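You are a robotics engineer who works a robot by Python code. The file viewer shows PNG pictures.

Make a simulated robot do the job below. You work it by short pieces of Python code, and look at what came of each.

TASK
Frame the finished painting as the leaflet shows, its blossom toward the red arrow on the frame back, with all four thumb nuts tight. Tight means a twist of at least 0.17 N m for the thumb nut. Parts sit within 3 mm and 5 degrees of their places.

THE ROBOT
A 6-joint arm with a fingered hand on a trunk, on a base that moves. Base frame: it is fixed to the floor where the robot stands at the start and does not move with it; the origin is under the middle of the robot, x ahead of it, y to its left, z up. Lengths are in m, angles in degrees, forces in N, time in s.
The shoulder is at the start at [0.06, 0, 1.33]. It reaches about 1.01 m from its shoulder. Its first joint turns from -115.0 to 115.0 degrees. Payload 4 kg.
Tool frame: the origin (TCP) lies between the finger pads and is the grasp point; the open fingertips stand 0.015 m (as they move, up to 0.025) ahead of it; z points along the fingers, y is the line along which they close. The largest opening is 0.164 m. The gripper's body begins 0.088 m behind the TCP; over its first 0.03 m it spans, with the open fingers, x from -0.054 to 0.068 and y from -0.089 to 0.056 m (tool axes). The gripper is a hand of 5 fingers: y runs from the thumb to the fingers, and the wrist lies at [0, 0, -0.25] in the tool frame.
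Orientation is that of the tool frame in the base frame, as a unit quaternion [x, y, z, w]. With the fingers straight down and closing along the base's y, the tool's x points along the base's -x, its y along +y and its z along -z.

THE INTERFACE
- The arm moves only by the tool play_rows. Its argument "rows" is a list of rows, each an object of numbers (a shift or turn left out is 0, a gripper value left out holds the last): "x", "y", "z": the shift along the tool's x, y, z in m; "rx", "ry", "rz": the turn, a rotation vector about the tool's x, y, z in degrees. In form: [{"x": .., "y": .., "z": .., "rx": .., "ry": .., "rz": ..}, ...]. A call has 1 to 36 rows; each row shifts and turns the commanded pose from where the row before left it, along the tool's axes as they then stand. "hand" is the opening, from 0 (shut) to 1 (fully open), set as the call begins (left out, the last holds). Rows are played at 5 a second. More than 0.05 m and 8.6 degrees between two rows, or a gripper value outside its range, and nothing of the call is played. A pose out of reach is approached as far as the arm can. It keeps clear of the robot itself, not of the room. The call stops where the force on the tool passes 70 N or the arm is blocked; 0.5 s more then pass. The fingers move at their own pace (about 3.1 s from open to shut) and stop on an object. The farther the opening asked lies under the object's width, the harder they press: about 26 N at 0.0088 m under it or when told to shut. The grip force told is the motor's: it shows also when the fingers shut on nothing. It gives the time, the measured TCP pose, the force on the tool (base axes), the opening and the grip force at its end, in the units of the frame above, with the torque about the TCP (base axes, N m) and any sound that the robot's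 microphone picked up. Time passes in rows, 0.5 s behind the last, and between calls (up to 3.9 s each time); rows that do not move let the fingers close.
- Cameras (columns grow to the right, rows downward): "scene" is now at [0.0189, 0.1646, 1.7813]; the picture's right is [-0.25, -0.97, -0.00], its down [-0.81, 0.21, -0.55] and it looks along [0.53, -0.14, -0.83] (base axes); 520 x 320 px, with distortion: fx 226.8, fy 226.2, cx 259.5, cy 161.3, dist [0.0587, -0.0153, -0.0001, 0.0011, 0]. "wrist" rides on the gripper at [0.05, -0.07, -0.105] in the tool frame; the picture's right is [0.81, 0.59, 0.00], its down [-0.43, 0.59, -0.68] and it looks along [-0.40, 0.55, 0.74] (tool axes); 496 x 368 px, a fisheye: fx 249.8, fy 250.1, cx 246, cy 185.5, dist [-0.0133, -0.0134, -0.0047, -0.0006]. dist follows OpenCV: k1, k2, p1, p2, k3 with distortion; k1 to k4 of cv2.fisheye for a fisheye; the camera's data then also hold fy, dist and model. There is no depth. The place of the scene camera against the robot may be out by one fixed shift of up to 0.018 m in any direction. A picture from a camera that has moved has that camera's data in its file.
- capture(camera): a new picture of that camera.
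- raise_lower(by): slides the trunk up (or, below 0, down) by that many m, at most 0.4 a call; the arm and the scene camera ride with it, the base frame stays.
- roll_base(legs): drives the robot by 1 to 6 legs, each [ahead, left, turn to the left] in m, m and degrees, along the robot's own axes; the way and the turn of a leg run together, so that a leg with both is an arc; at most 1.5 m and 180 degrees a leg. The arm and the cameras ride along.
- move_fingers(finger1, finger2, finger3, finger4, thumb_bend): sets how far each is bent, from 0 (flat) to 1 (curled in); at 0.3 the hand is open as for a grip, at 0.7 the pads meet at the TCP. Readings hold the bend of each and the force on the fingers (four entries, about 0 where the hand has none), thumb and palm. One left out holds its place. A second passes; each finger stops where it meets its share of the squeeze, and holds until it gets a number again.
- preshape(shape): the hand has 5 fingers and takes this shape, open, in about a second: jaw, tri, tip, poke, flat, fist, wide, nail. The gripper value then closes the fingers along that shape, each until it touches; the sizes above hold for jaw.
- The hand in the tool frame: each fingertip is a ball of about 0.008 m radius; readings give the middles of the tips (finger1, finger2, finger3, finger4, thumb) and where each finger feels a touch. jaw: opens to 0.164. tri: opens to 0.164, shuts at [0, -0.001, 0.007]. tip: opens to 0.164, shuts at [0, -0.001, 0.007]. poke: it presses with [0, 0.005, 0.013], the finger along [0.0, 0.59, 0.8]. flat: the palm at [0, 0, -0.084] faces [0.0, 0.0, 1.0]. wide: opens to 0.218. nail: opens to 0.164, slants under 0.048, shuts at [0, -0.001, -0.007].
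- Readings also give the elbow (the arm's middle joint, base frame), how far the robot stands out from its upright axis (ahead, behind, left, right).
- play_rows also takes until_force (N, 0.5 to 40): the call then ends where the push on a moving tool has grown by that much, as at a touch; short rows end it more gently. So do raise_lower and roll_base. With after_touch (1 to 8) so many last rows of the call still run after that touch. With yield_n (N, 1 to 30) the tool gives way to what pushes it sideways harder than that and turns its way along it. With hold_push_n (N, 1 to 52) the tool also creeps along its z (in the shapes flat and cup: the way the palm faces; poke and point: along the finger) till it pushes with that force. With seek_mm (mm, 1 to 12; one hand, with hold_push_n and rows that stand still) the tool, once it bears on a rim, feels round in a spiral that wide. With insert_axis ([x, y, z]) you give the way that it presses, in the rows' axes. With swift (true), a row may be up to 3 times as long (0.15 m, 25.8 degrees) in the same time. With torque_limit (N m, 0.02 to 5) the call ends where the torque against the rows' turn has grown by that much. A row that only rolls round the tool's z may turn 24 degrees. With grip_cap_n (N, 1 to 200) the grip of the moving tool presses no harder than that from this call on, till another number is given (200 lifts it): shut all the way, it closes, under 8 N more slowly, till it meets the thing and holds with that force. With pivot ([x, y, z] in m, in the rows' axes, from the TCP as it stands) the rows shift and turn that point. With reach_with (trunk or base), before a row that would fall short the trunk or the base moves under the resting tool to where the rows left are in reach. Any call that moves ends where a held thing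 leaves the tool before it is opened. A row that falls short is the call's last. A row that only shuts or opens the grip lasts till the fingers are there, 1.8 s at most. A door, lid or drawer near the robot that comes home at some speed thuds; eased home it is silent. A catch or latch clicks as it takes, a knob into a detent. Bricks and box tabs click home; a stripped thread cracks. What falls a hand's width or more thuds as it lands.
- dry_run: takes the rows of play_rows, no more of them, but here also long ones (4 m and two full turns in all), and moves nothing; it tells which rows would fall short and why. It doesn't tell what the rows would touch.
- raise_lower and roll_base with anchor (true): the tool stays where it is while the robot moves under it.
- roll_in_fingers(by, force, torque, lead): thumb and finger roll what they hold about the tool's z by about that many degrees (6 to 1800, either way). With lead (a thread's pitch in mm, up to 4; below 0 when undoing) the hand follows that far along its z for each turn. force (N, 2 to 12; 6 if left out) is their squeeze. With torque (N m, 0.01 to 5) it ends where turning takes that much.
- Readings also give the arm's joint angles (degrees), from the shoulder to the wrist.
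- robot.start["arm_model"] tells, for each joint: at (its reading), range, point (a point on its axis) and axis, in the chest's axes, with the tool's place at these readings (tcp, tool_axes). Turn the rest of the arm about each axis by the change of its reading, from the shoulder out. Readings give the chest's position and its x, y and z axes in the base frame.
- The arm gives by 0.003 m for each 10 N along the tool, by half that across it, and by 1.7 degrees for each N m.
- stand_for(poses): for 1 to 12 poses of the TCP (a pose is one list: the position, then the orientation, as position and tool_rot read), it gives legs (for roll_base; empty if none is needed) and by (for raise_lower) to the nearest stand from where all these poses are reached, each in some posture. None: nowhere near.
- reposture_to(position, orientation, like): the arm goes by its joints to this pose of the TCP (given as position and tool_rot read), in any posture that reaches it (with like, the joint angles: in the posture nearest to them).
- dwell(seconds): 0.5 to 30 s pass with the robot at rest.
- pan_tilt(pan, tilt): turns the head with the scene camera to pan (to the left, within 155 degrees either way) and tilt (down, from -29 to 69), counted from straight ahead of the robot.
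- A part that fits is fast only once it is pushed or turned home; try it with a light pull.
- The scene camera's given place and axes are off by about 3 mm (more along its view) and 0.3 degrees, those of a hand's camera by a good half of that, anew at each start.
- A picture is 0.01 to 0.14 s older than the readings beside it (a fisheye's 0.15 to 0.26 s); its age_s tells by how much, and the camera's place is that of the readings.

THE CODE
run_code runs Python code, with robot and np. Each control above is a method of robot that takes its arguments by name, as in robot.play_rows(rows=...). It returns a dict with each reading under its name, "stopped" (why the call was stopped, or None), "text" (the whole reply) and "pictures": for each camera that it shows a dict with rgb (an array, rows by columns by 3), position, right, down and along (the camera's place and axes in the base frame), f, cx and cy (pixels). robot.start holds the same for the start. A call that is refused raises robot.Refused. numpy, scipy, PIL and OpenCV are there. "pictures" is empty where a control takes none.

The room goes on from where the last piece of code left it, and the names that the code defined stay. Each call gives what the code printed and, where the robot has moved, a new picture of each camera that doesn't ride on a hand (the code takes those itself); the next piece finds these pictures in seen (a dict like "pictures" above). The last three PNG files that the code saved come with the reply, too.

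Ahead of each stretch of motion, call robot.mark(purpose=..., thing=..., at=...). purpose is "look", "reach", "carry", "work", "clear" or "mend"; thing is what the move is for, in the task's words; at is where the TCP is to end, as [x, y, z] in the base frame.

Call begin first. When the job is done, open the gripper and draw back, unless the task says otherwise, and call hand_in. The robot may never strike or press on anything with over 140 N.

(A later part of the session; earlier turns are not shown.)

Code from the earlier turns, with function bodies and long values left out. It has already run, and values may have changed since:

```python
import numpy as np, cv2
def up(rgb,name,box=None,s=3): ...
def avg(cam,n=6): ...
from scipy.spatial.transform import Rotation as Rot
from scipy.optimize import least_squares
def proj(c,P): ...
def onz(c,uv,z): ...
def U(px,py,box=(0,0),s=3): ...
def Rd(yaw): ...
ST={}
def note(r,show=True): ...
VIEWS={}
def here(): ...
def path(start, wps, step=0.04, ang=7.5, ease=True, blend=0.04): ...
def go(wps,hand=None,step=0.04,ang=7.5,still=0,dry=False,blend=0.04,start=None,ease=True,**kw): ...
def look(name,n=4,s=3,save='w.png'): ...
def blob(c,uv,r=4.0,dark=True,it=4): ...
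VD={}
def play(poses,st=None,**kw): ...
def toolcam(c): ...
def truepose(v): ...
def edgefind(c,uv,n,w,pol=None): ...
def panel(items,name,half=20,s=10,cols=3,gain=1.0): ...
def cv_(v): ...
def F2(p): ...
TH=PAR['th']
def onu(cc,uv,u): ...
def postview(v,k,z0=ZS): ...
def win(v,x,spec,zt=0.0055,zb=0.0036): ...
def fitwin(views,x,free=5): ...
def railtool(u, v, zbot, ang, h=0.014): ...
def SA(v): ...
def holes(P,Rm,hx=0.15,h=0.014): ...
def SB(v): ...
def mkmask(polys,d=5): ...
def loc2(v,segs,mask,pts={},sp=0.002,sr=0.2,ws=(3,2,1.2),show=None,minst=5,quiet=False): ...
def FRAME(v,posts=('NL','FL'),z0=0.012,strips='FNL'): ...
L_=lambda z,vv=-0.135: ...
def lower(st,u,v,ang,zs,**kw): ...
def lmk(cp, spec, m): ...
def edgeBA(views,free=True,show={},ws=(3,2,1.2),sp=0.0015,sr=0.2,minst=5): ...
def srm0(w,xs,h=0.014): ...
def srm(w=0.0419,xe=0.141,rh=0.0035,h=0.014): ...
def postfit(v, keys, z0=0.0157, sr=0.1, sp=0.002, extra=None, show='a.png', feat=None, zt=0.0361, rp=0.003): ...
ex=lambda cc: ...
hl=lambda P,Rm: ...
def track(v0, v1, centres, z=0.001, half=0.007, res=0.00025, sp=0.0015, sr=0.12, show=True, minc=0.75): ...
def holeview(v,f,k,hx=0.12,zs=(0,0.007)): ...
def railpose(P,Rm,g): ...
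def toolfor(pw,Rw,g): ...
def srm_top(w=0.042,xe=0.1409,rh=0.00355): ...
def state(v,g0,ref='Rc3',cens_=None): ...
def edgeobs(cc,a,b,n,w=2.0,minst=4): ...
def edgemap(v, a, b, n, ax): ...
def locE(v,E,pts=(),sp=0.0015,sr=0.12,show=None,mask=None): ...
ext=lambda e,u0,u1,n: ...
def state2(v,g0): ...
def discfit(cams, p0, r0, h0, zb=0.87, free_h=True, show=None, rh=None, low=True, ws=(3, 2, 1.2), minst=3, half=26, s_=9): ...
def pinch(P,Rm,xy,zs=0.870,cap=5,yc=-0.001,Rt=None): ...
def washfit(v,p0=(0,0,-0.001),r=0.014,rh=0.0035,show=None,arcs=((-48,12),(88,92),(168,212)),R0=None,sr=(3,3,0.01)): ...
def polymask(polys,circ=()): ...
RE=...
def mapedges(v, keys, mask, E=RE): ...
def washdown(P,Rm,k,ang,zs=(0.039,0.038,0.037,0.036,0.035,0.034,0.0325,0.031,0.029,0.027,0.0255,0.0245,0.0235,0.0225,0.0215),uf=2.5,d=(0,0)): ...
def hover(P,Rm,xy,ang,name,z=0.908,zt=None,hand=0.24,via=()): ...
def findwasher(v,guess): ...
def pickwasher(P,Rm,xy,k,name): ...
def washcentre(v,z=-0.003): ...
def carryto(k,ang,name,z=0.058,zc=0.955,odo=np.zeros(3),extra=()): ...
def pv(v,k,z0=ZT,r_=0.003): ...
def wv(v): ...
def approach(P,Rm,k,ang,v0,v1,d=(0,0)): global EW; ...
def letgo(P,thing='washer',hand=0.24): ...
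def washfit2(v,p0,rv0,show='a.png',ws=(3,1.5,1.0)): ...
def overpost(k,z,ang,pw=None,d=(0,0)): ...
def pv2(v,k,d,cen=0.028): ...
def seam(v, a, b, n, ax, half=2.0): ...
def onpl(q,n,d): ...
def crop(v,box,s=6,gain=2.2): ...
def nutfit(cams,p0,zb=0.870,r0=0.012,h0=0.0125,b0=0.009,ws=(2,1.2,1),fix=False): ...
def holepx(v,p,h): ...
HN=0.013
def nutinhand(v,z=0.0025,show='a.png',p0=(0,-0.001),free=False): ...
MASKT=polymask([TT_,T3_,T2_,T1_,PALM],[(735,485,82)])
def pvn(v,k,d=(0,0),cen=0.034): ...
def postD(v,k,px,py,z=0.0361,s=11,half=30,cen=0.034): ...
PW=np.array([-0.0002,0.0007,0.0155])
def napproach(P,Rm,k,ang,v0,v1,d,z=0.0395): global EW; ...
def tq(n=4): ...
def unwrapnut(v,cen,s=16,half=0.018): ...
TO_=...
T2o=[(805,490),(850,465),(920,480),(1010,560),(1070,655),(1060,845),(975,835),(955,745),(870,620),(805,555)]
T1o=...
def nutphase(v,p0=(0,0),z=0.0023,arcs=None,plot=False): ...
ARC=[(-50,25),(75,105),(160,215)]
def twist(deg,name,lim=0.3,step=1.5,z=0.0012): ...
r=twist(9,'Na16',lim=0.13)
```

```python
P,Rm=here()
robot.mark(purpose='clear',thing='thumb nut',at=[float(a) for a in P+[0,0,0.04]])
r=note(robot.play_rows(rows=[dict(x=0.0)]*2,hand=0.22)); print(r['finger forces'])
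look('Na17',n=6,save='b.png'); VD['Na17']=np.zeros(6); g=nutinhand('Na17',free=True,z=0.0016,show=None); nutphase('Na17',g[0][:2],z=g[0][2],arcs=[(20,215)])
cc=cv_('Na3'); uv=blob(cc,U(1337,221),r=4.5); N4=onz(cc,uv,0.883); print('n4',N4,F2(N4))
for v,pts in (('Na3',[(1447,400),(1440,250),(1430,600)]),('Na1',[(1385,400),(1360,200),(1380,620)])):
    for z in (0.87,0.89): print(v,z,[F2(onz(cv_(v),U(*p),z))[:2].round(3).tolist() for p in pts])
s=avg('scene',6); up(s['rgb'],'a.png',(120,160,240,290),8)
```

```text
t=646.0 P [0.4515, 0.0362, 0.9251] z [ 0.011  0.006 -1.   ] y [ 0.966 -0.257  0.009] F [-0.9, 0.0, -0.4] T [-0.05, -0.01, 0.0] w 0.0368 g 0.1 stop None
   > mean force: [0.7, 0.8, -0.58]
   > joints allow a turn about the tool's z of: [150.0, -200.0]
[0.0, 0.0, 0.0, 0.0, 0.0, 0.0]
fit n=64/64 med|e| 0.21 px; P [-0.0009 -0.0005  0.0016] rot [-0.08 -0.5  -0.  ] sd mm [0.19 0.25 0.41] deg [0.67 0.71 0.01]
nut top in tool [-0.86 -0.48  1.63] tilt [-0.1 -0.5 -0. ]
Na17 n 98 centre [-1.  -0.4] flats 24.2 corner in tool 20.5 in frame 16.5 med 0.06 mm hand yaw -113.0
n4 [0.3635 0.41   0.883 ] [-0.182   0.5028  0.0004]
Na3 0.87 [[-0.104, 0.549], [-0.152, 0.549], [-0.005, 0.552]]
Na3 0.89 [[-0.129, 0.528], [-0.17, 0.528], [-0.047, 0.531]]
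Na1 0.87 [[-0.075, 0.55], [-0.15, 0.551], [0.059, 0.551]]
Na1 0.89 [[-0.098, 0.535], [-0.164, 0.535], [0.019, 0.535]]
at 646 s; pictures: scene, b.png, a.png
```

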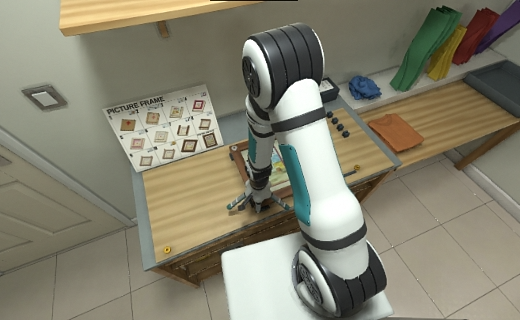

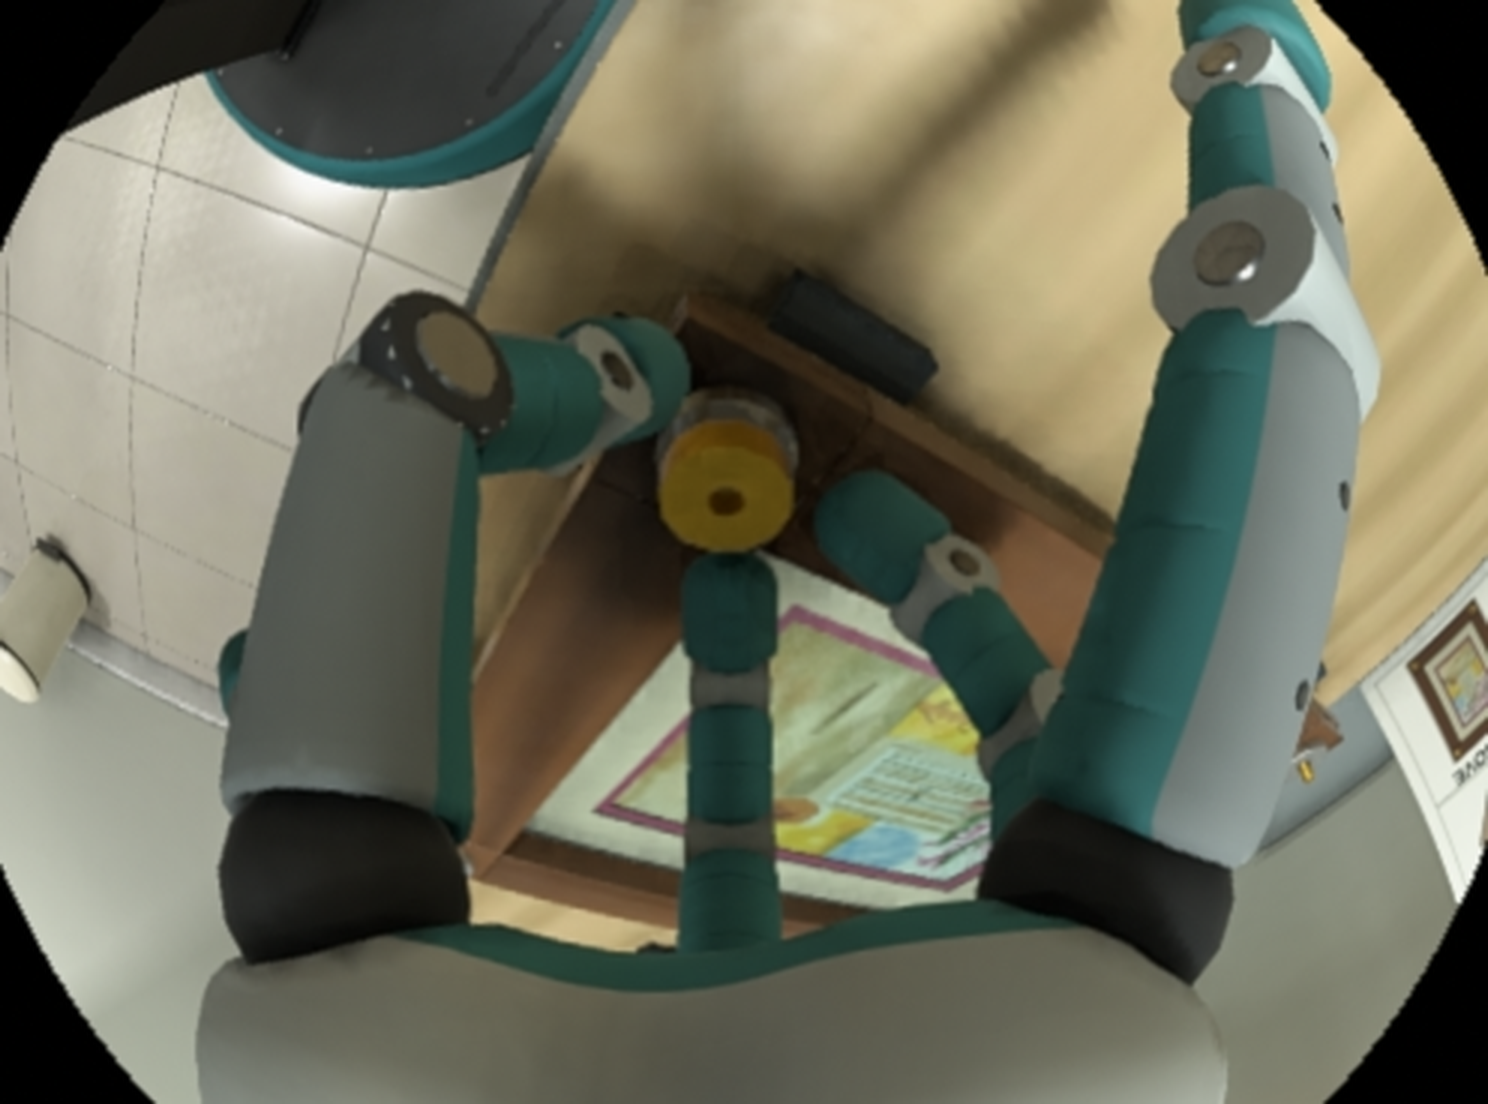

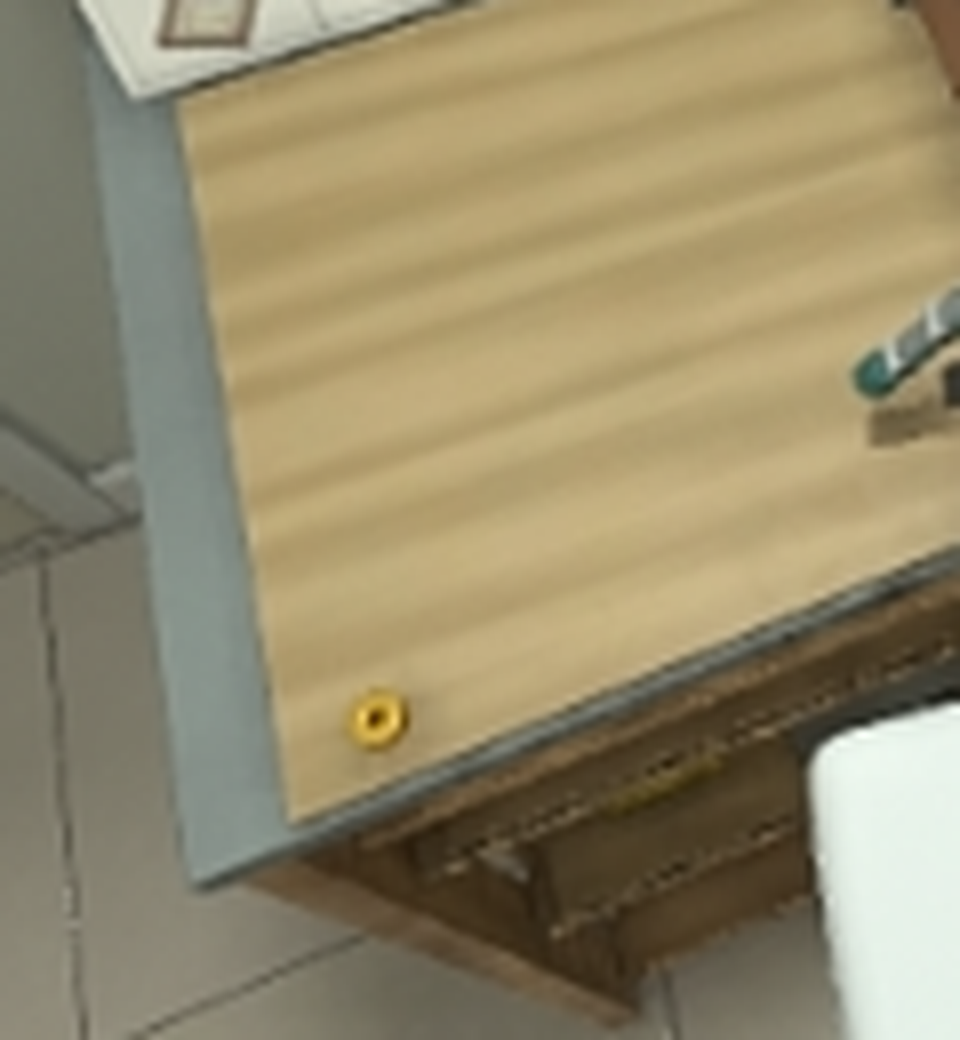

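```python
def nuthover(N,ang,name,z=0.906,via=(),zc=0.962,hand=None,lift=0.028):
    P,Rm=here(); Rt=Rd(TH+ang-180); Pt=np.r_[N[:2],z]-Rt@[0,0.0005,0]; d=P-Pt; d[2]=0; d/=np.linalg.norm(d)
    robot.mark(purpose='reach',thing='thumb nut',at=[float(a) for a in np.r_[Pt[:2],0.886]])
    wps=[(P+[0,0,lift],Rm),(np.r_[(P-0.035*d)[:2],zc],Rm)]+list(via)+[(np.r_[(Pt+0.03*d)[:2],0.94],Rt),(Pt+[0,0,0.012],Rt),(Pt,Rt)]
    r=go(wps,start=(P,Rm),hand=hand,step=0.03,blend=0.018,still=3)
    look(name,n=6); VD[name]=np.zeros(6)
    x,items=nutfit([cv_(name)],N,h0=HN,b0=0.009,ws=(4,2.5,1.5,1)); panel(items,'a.png',half=32,s=8,cols=1,gain=1.6)
    return x
x=nuthover(N4,110,'Nb1')
```

```text
t=650.1 P [0.3597, 0.4083, 0.9059] z [ 0.  0. -1.] y [0.88  0.476 0.   ] F [-0.6, -0.2, 0.0] T [0.01, 0.0, 0.01] w 0.0368 g 0.0 stop None
   > mean force: [0.15, 0.4, -0.32]
   > joints allow a turn about the tool's z of: [140.0, -200.0]
   cam-TCP [0.3601 0.4096 0.9068] err mm [-3.  -0.2  0.8] deg [ 0.1  -0.08  0.05]
xy [0.363  0.4097] frame [-182.5  502.7] dia 24.5 h 13.0 band 8.9 med 0.18
at 650 s; pictures: scene, w.png, a.png
```

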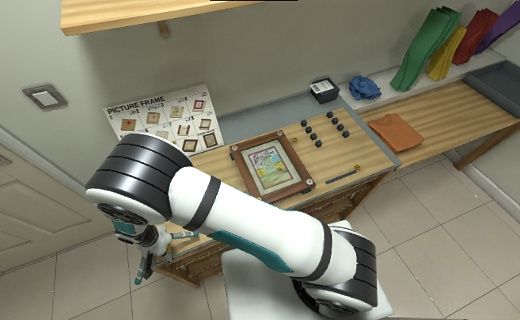

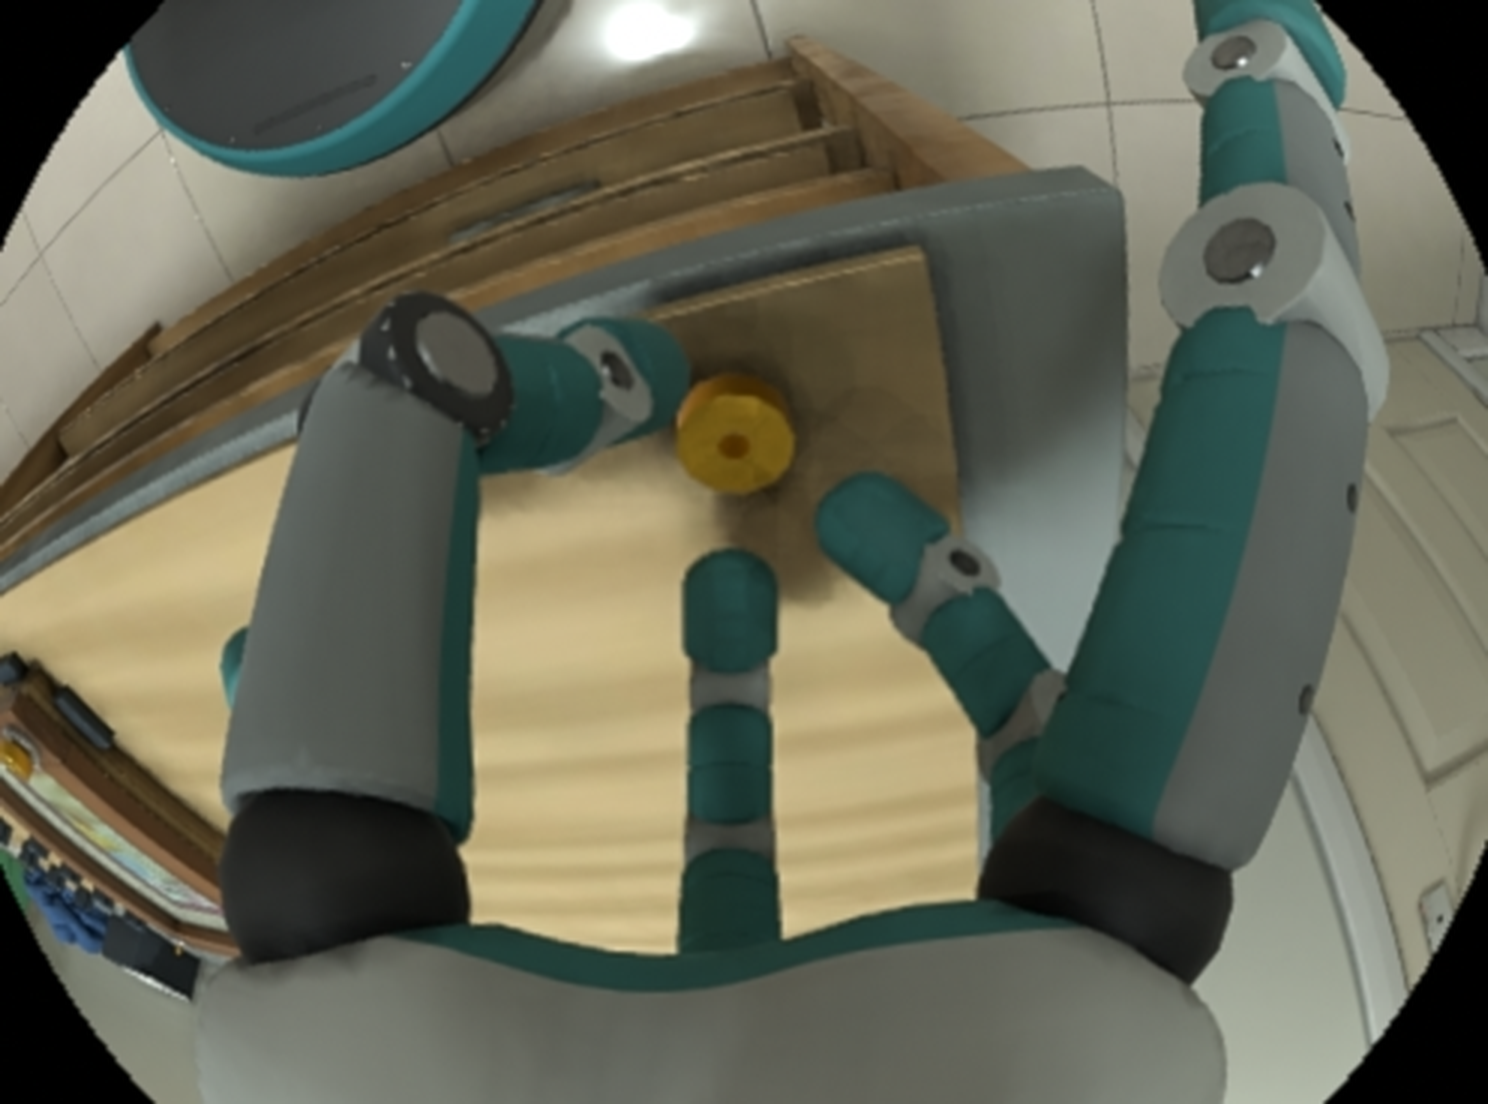

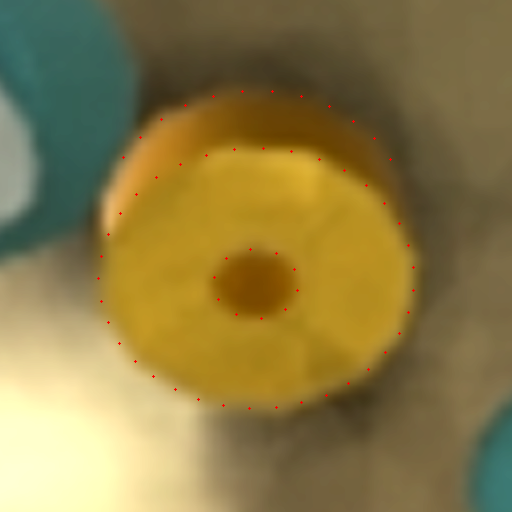

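```python
def nutpick(v,x,ang,v2,z=0.8860):
    P,Rm=truepose(v); Rt=Rd(TH+ang-180); T=np.r_[x[:2],z]-Rt@[0,0.0005,0]
    wps=[(T+[0,0,0.013],Rt),(T+[0,0,0.004],Rt)]
    poses=path((P,Rm),wps,0.007,2,False,0.003)+[(T+[0,0,z_],Rt) for z_ in (0.002,0.0008,0)]
    r=play(poses,(P,Rm),until_force=3,still=1)
    look(v2+'o',n=4,save='b.png'); VD[v2+'o']=np.zeros(6); g=nutinhand(v2+'o',free=True,show=None,p0=(0,0))
    if np.linalg.norm(g[0][:2])>0.003 or not 0.0005<g[0][2]<0.004: print('NOT CLOSED'); return g
    r=note(robot.play_rows(rows=[dict(x=0.0)]*4,hand=0.0,grip_cap_n=9)); print(r['finger forces'],r['fingertips'])
    look(v2,n=6); VD[v2]=np.zeros(6); nutinhand(v2,free=True,show=None,p0=(0,0.0005)); return nutinhand(v2,z=g[0][2],p0=(0,0.0005))
g=nutpick('Nb1',x,110,'Nb2')
```

```text
t=652.0 P [0.3638, 0.4086, 0.8848] z [ 0.  0. -1.] y [0.88  0.476 0.   ] F [-0.4, 0.1, 0.4] T [0.01, 0.02, -0.02] w 0.0382 g 0.0 stop None
   > joints allow a turn about the tool's z of: [140.0, -200.0]
   cam-TCP [0.3642 0.4101 0.8847] yaw -61.70
fit n=64/64 med|e| 0.18 px; P [ 0.0008 -0.0006  0.0023] rot [-0.74 -0.19  0.  ] sd mm [0.17 0.24 0.4 ] deg [0.68 0.62 0.01]
nut top in tool [ 0.79 -0.61  2.26] tilt [-0.7 -0.2  0. ]
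t=654.0 P [0.3638, 0.4086, 0.8847] z [ 0.  0. -1.] y [0.88  0.476 0.   ] F [0.2, -0.5, 0.7] T [0.02, -0.02, 0.03] w 0.0228 g 6.3 stop None
   > mean force: [0.03, 0.02, 0.33]
   > touch: [-, [0.0077, 0.0077, 0.0059], [-0.007, 0.009, 0.0059], -, [-0.0015, -0.0151, 0.0055]]
   > joints allow a turn about the tool's z of: [140.0, -200.0]
[0.0, 3.0, 2.8, 0.0, 5.0, 0.0] [[0.1024, -0.034, -0.0026], [0.0098, 0.0143, 0.0058], [-0.0097, 0.0131, 0.0058], [-0.1004, -0.0331, -0.0013], [0.0003, -0.0198, 0.006]]
fit n=62/64 med|e| 0.28 px; P [ 0.0003 -0.0016  0.0024] rot [-1.73 -0.01  0.  ] sd mm [0.2  0.26 0.45] deg [0.91 0.75 0.01]
nut top in tool [ 0.28 -1.58  2.35] tilt [-1.7 -0.   0. ]
fit n=62/64 med|e| 0.27 px; P [ 0.0004 -0.0015  0.0023] rot [-0. -0.  0.] sd mm [0.05 0.07 0.01] deg [0.01 0.01 0.01]
nut top in tool [ 0.35 -1.5   2.26] tilt [-0. -0.  0.]
at 654 s; pictures: scene, b.png, w.png, a.png
```

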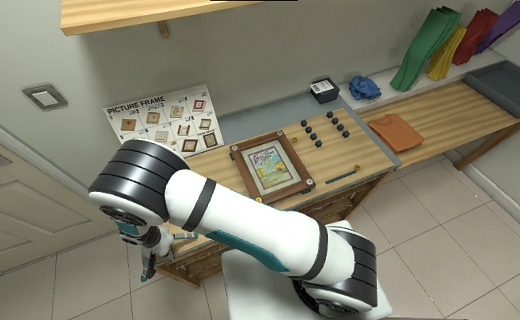

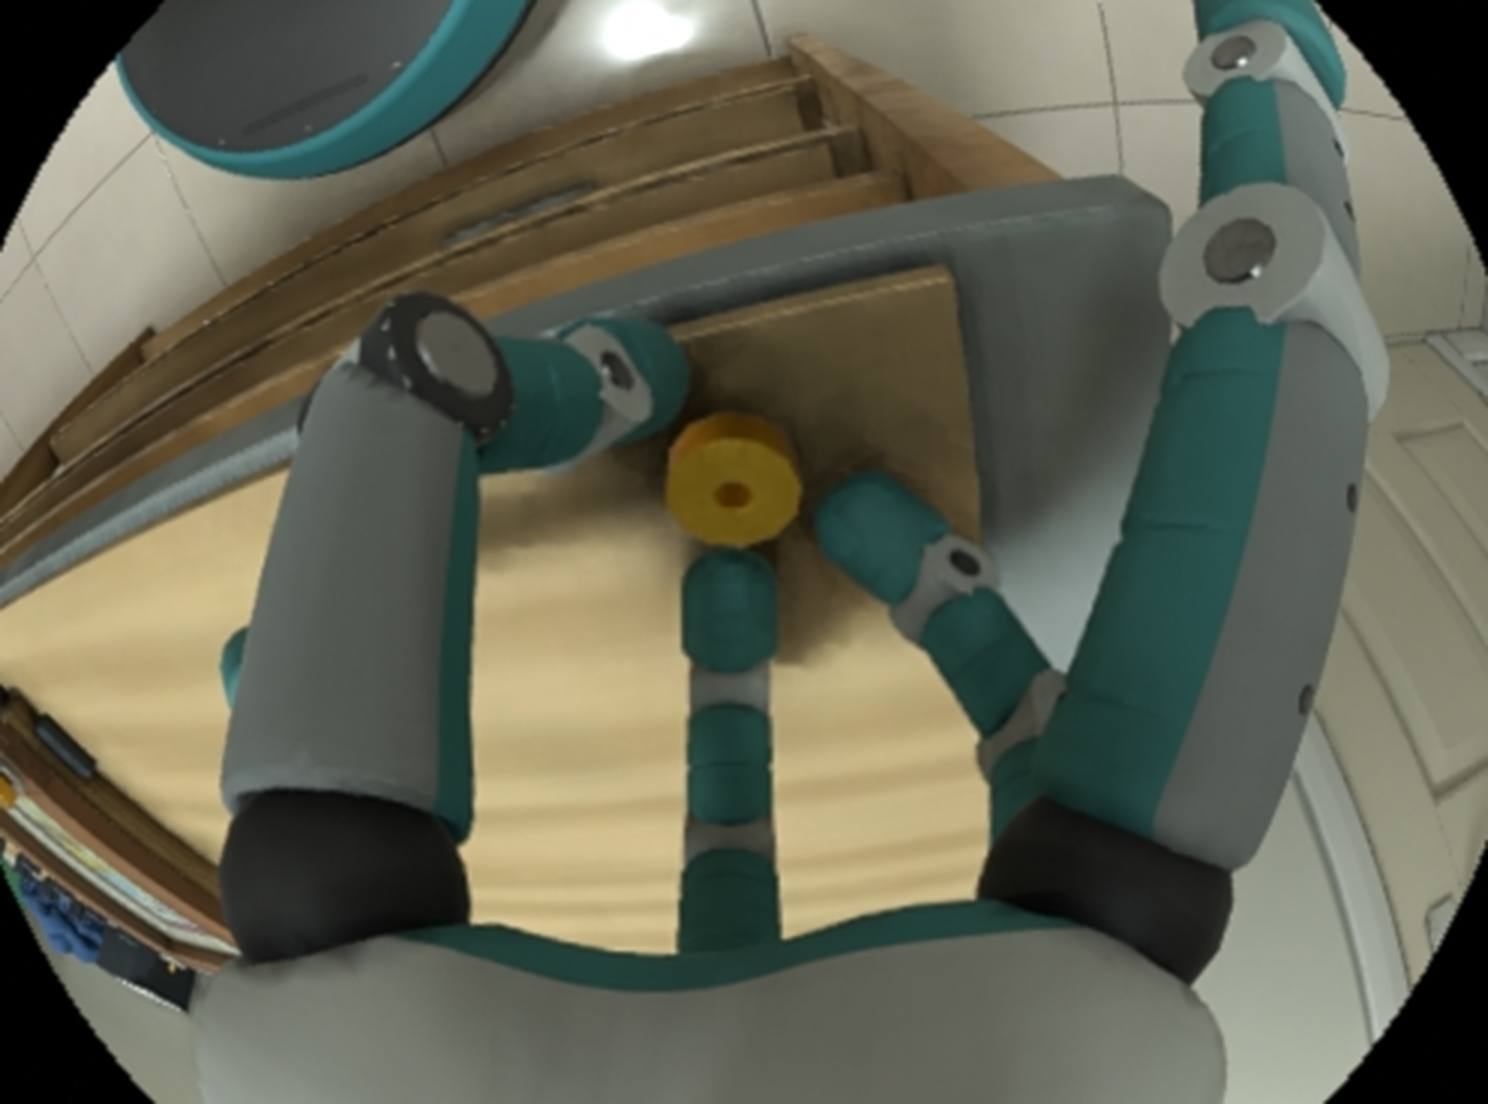

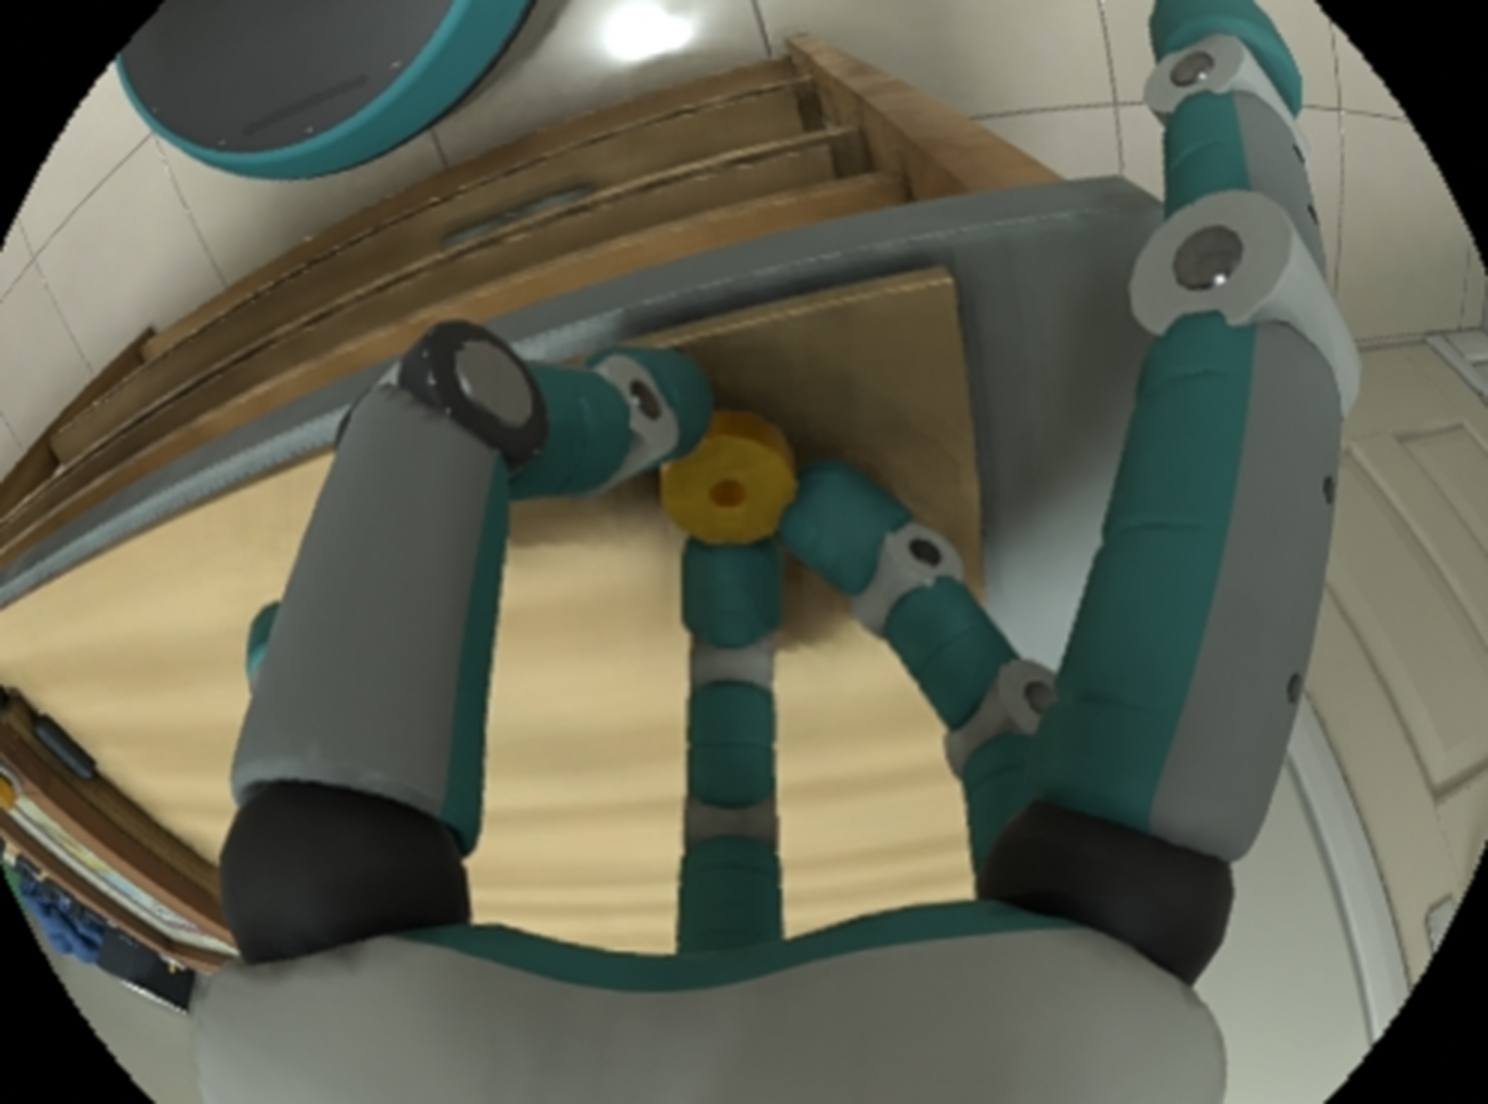

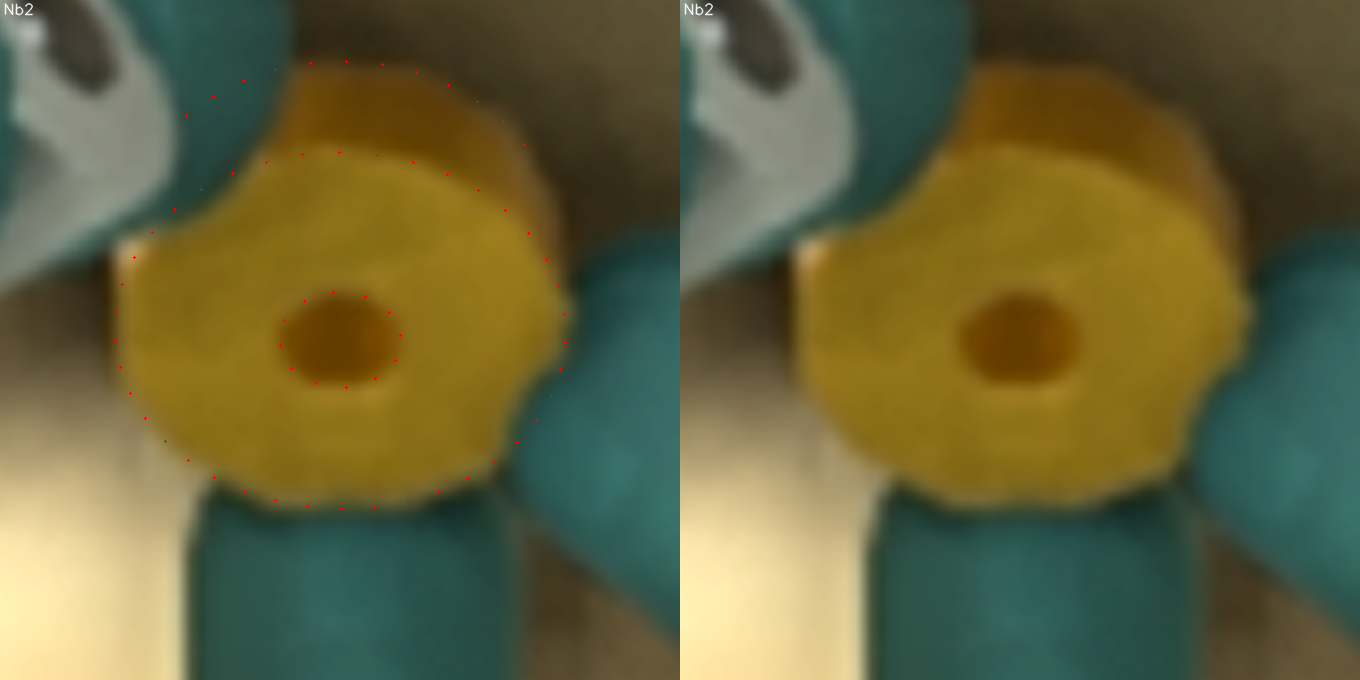

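```python
def nutcarry(k,ang,name,ztop,lift=0.02,zc=0.968,via=()):
    global PW
    robot.mark(purpose='carry',thing='thumb nut',at=[float(a) for a in overpost(k,0.032,ang)[0]])
    P,Rm=here(); Pt,Rt=overpost(k,0.060,ang); d=P-Pt; d[2]=0; L=np.linalg.norm(d); d/=L
    wps=[(P+[0,0,lift],Rm),(np.r_[(P-min(0.03,L/4)*d)[:2],max(0.945,P[2]+lift+0.012)],Rm)]+list(via)+[(np.r_[(Pt+min(0.06,L/3)*d)[:2],zc],Rt),(Pt,Rt)]
    r=go(wps,start=(P,Rm),step=0.028,blend=0.02,still=3); print(r['bend'],r['finger forces'])
    look(name,n=8); VD[name]=np.zeros(6)
    P,Rm=locE(name,list(RE.values()),mask=MASKT2,show='b.png',sr=0.15,sp=0.003)
    nutinhand(name,free=True,show=None,p0=PW[:2]); g=nutinhand(name,show=None,z=ztop,p0=PW[:2]); PW=g[0]+[0,0,0.013]
    it=pvn(name,k); panel([it,(it[0],it[1],it[2],[])],'a.png',half=30,s=11,cols=2,gain=1.5)
    return P,Rm
MASKT2=np.maximum(MASKT,polymask([TO_,T1o,T2o]))
PW=g[0]+[0,0,0.013]
P,Rm=nutcarry('FL',110,'Nb3',0.0023)
```

```text
t=659.1 P [0.7484, 0.0793, 0.9583] z [ 0.  0. -1.] y [0.88  0.476 0.   ] F [0.3, 1.0, -0.4] T [0.0, -0.04, 0.0] w 0.0214 g 5.9 stop None
   > mean force: [-0.13, -0.1, -0.52]
   > touch: [-, [0.0062, 0.0081, 0.0067], [-0.0077, 0.0083, 0.006], -, [-0.0012, -0.0142, 0.0069]]
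   > joints allow a turn about the tool's z of: [190.0, -150.0]
   cam-TCP [0.7486 0.0786 0.9585] err mm [ 0.  -0.5  0.6] deg [ 0.08 -0.07  0.05]
[0.18, 0.66, 0.66, 0.27, 0.64] [0.0, 3.2, 2.6, 0.1, 5.5, 0.1]
[(18, 0.12), (19, -0.04), (16, -0.05), (14, 0.03), (16, -0.03), (12, 0.1)] vd [-1.4 -0.9  0.5] [ 0.37 -0.06  0.49] sd [0.56 0.3  0.49] pose [0.1503 0.1203 0.0764] yaw-TH -69.46 [ 0.45 -0.12]
fit n=63/64 med|e| 0.30 px; P [-0.0009 -0.0013  0.0035] rot [-2.8   0.46 -0.  ] sd mm [0.25 0.31 0.54] deg [1.06 0.84 0.01]
nut top in tool [-0.85 -1.25  3.55] tilt [-2.8  0.5 -0. ]
fit n=62/64 med|e| 0.35 px; P [-0.0003 -0.0018  0.0023] rot [-0.  0. -0.] sd mm [0.06 0.07 0.01] deg [0.01 0.01 0.01]
nut top in tool [-0.29 -1.81  2.3 ] tilt [-0.  0. -0.]
at 659 s; pictures: scene, w.png, b.png, a.png
```

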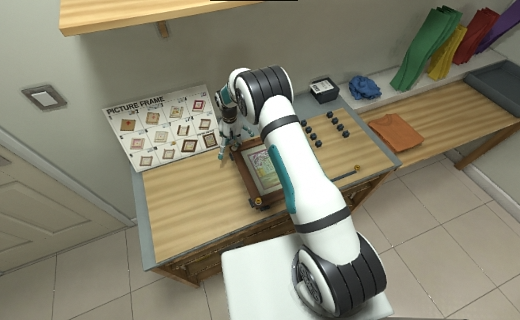

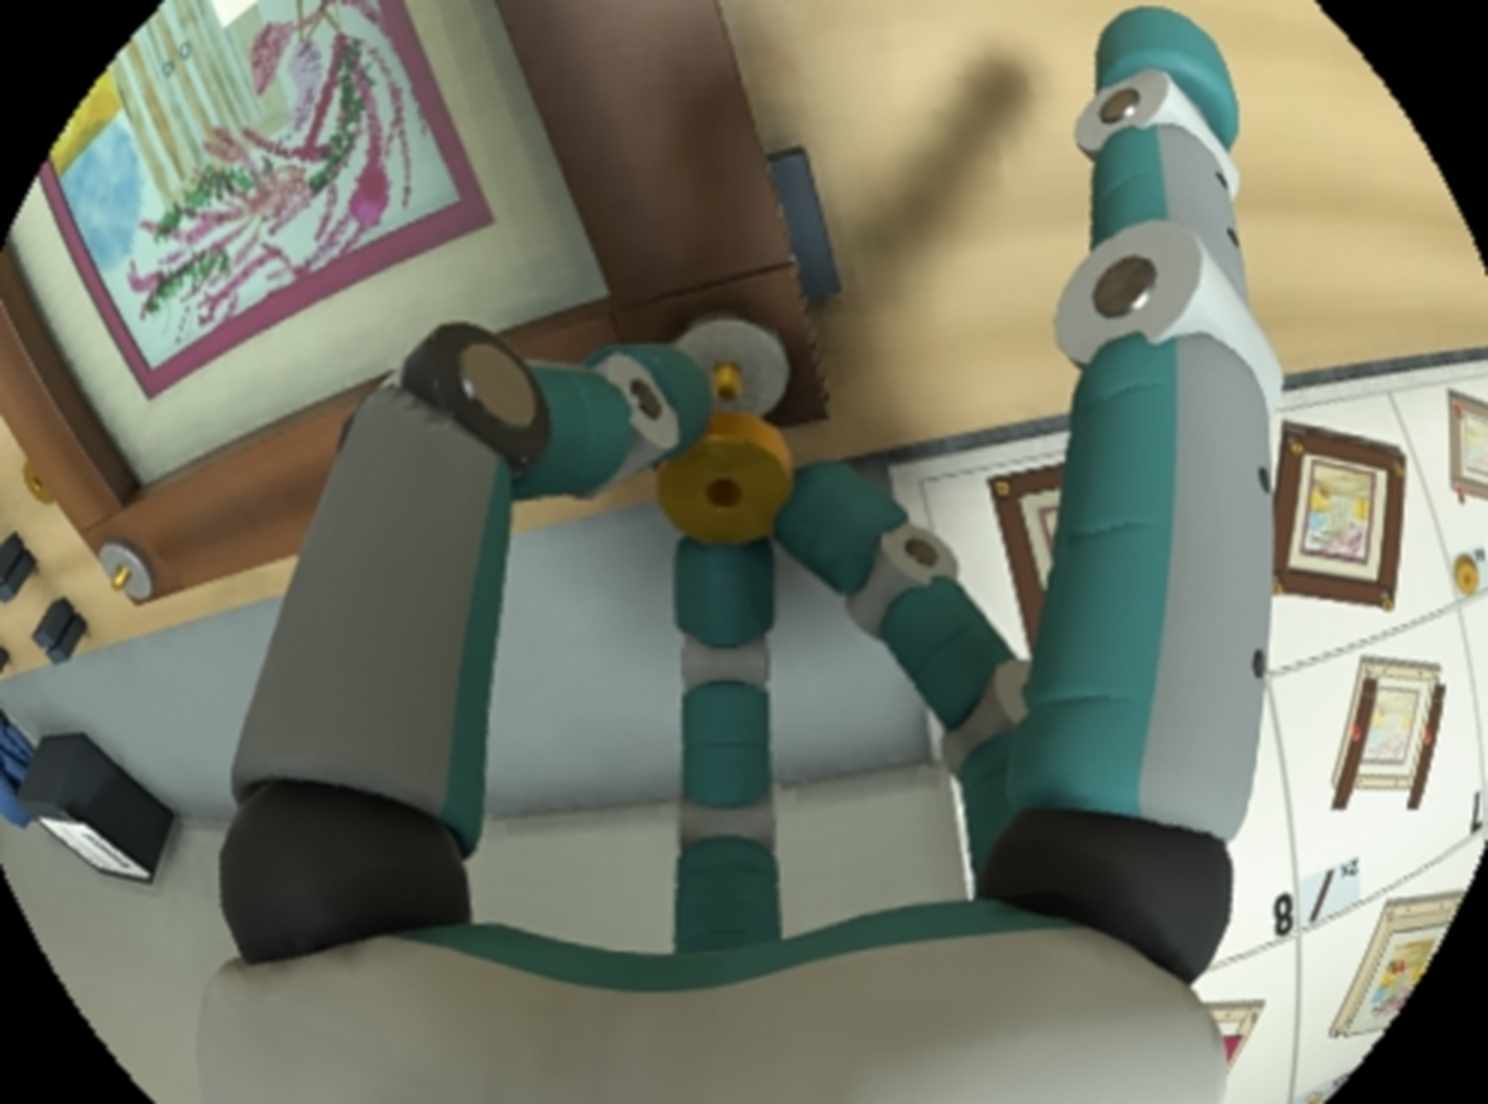

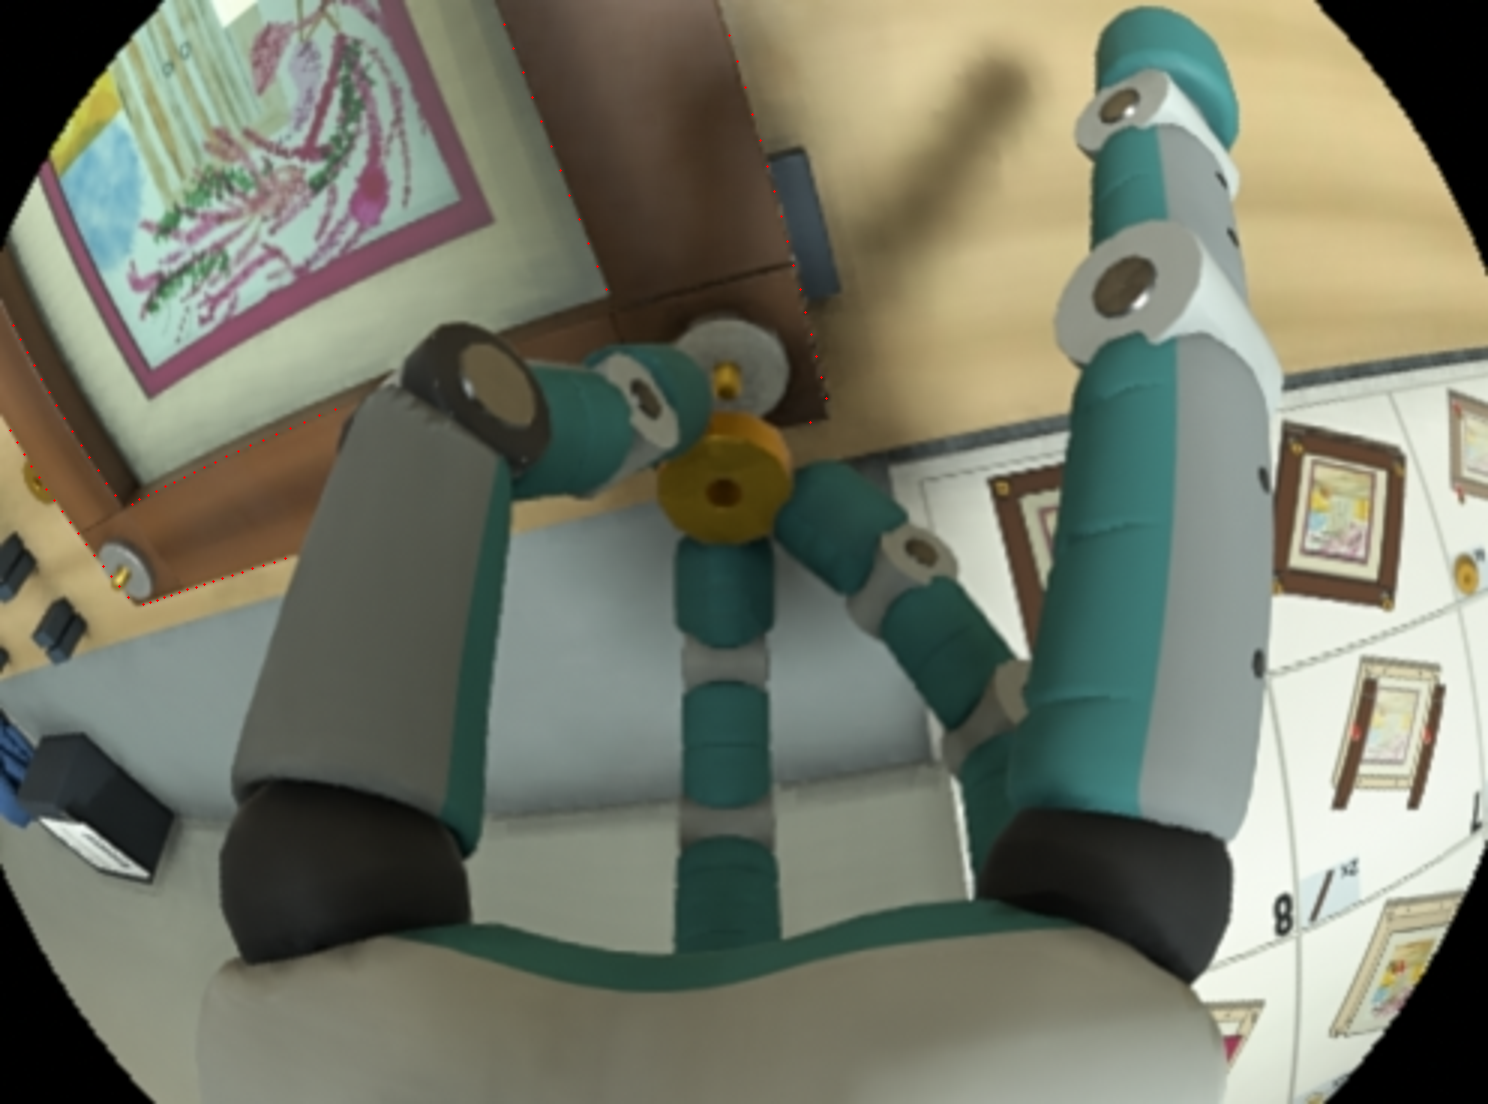

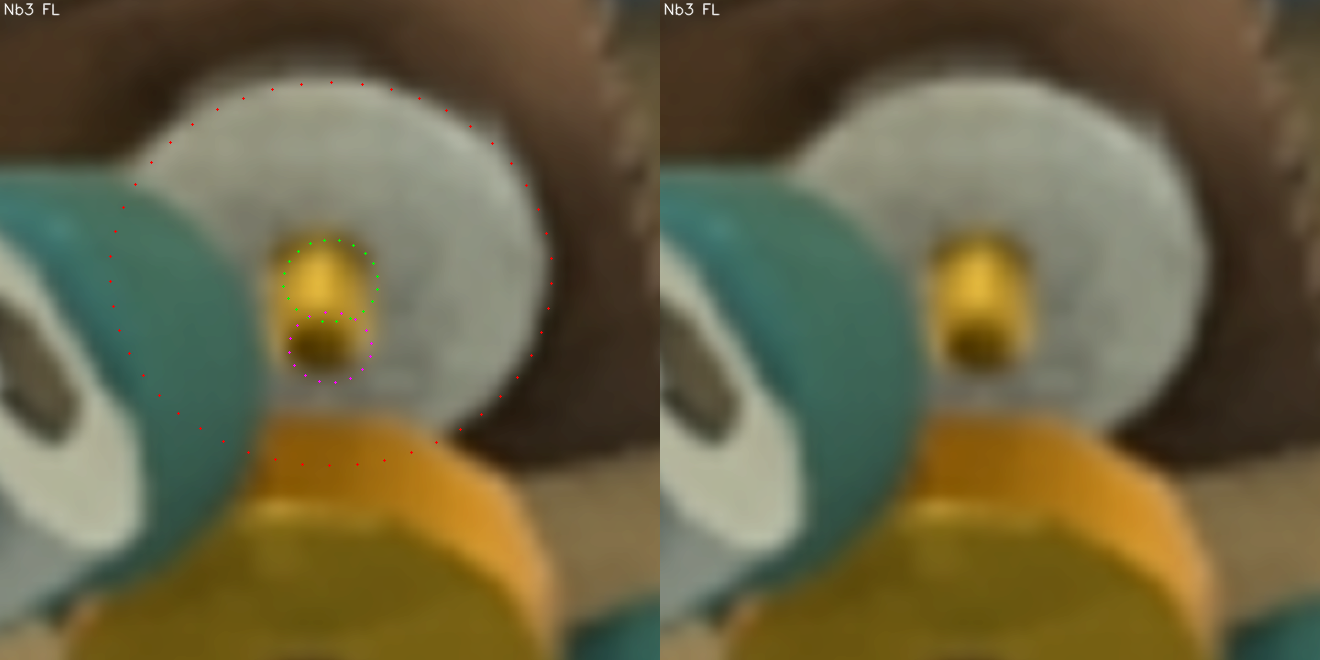

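```python
def nutpose(v,p0,arcs=((-52,22),(78,102),(162,210)),low=(-56,-2),show='a.png',sz=0.0007):
    tc=toolcam(VIEWS[v]); RF=0.0122
    def pts(x):
        Rn=Rot.from_rotvec([x[3],x[4],0]).as_matrix(); out=[]; T=[]
        for (a,b),z,poly,r0,st in [(ab,0,1,RF,2.5) for ab in arcs]+[(low,0.009,1,RF,2.5),((0,360),0,0,x[6],15)]:
            th=np.radians(np.arange(a,b,st)); 
            if poly: ph=((th-x[5])%(np.pi/6))-np.pi/12; r=r0/np.cos(ph); nn=th-ph
            else: r=r0+0*th; nn=th
            out.append(np.stack([r*np.cos(th),r*np.sin(th),z+0*th],1)); T.append(np.stack([-np.sin(nn),np.cos(nn),0*th],1))
        return np.vstack(out)@Rn.T+x[:3],np.vstack(T)@Rn.T
    best=None
    for ph in (0,10,20):
        x=np.r_[p0,0,0,np.radians(ph),0.0033]
        for w in (2,1.2,1):
            X,Tn=pts(x); uv=proj(tc,X); t=proj(tc,X+1e-4*Tn)-uv; t/=np.linalg.norm(t,axis=1)[:,None]; n=np.stack([-t[:,1],t[:,0]],1); off,st=edgefind(tc,uv,n,w); q=uv+off[:,None]*n; ok=st>2.5
            s=least_squares(lambda x:np.r_[(((proj(tc,pts(x)[0])-q)*n).sum(1))[ok]/0.25,(x[2]-p0[2])/sz,x[3:5]/0.1],x,loss='cauchy',x_scale=[1e-4]*3+[1e-2]*3+[1e-4]); x=s.x
        if best is None or s.cost<best.cost: best=s
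    x=best.x; Rn=Rot.from_rotvec([x[3],x[4],0]).as_matrix()
    print(v,'top',(x[:3]*1e3).round(2),'tilt',np.degrees(x[3:5]).round(1),'corner %.1f'%(np.degrees(x[5])%30),'hole r %.2f'%(x[6]*1e3),'under',((x[:3]+Rn@[0,0,0.013])*1e3).round(2),'med %.2f'%(np.median(np.abs(best.fun))*.25))
    if show: panel([(v,tc,x[:3],[(pts(x)[0],(255,0,0))]),(v,tc,x[:3],[])],show,half=34,s=10,cols=2,gain=1.5)
    return x[:3],Rn
for v,p in (('Na2',(0.001,-0.0016,0.0022)),('Na3',(0,0.0008,0.0025)),('Na4',(0,0.0008,0.0025)),('Na5',(0,0.0008,0.0025)),('Na6',(0,0.0008,0.0025)),('Nb2o',(0.0008,-0.0006,0.0023)),('Nb2',(0.0003,-0.0015,0.0023)),('Nb3',(-0.0003,-0.0018,0.0023))): gp=nutpose(v,np.array(p),show='a.png' if v=='Nb3' else None)
D=postD('Nb3','FL',319,346); print(D*1e3,postD('Nb3','FL',320,278,z=0.0277)*1e3)
```

```text
Na2 top [ 0.62 -0.97  3.11] tilt [ 0.3 -0.7] corner 5.1 hole r 3.16 under [ 0.47 -1.03 16.11] med 0.12
Na3 top [-0.19  1.24  2.97] tilt [ 0.5 -2.2] corner 7.3 hole r 3.14 under [-0.69  1.12 15.96] med 0.11
Na4 top [-0.31  1.08  2.87] tilt [-0.2  0.3] corner 7.6 hole r 3.19 under [-0.24  1.13 15.87] med 0.16
Na5 top [0.15 0.7  2.3 ] tilt [ 1.3 -2.1] corner 8.1 hole r 3.17 under [-0.33  0.41 15.29] med 0.12
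Na6 top [-0.4   0.87  2.96] tilt [0.1 0.3] corner 7.6 hole r 3.17 under [-0.34  0.84 15.96] med 0.10
Nb2o top [0.18 0.29 3.63] tilt [-1.3 -0.6] corner 26.9 hole r 3.18 under [ 0.04  0.58 16.62] med 0.15
Nb2 top [ 0.2  -1.23  2.6 ] tilt [-0.7  0.3] corner 24.5 hole r 3.17 under [ 0.26 -1.06 15.6 ] med 0.11
Nb3 top [-0.81 -1.17  3.47] tilt [-2.5  1.4] corner 25.3 hole r 3.17 under [-0.49 -0.61 16.45] med 0.12
[-0.2506 -0.6166] [-0.3783 -0.5732]
at 659 s; pictures: a.png
```

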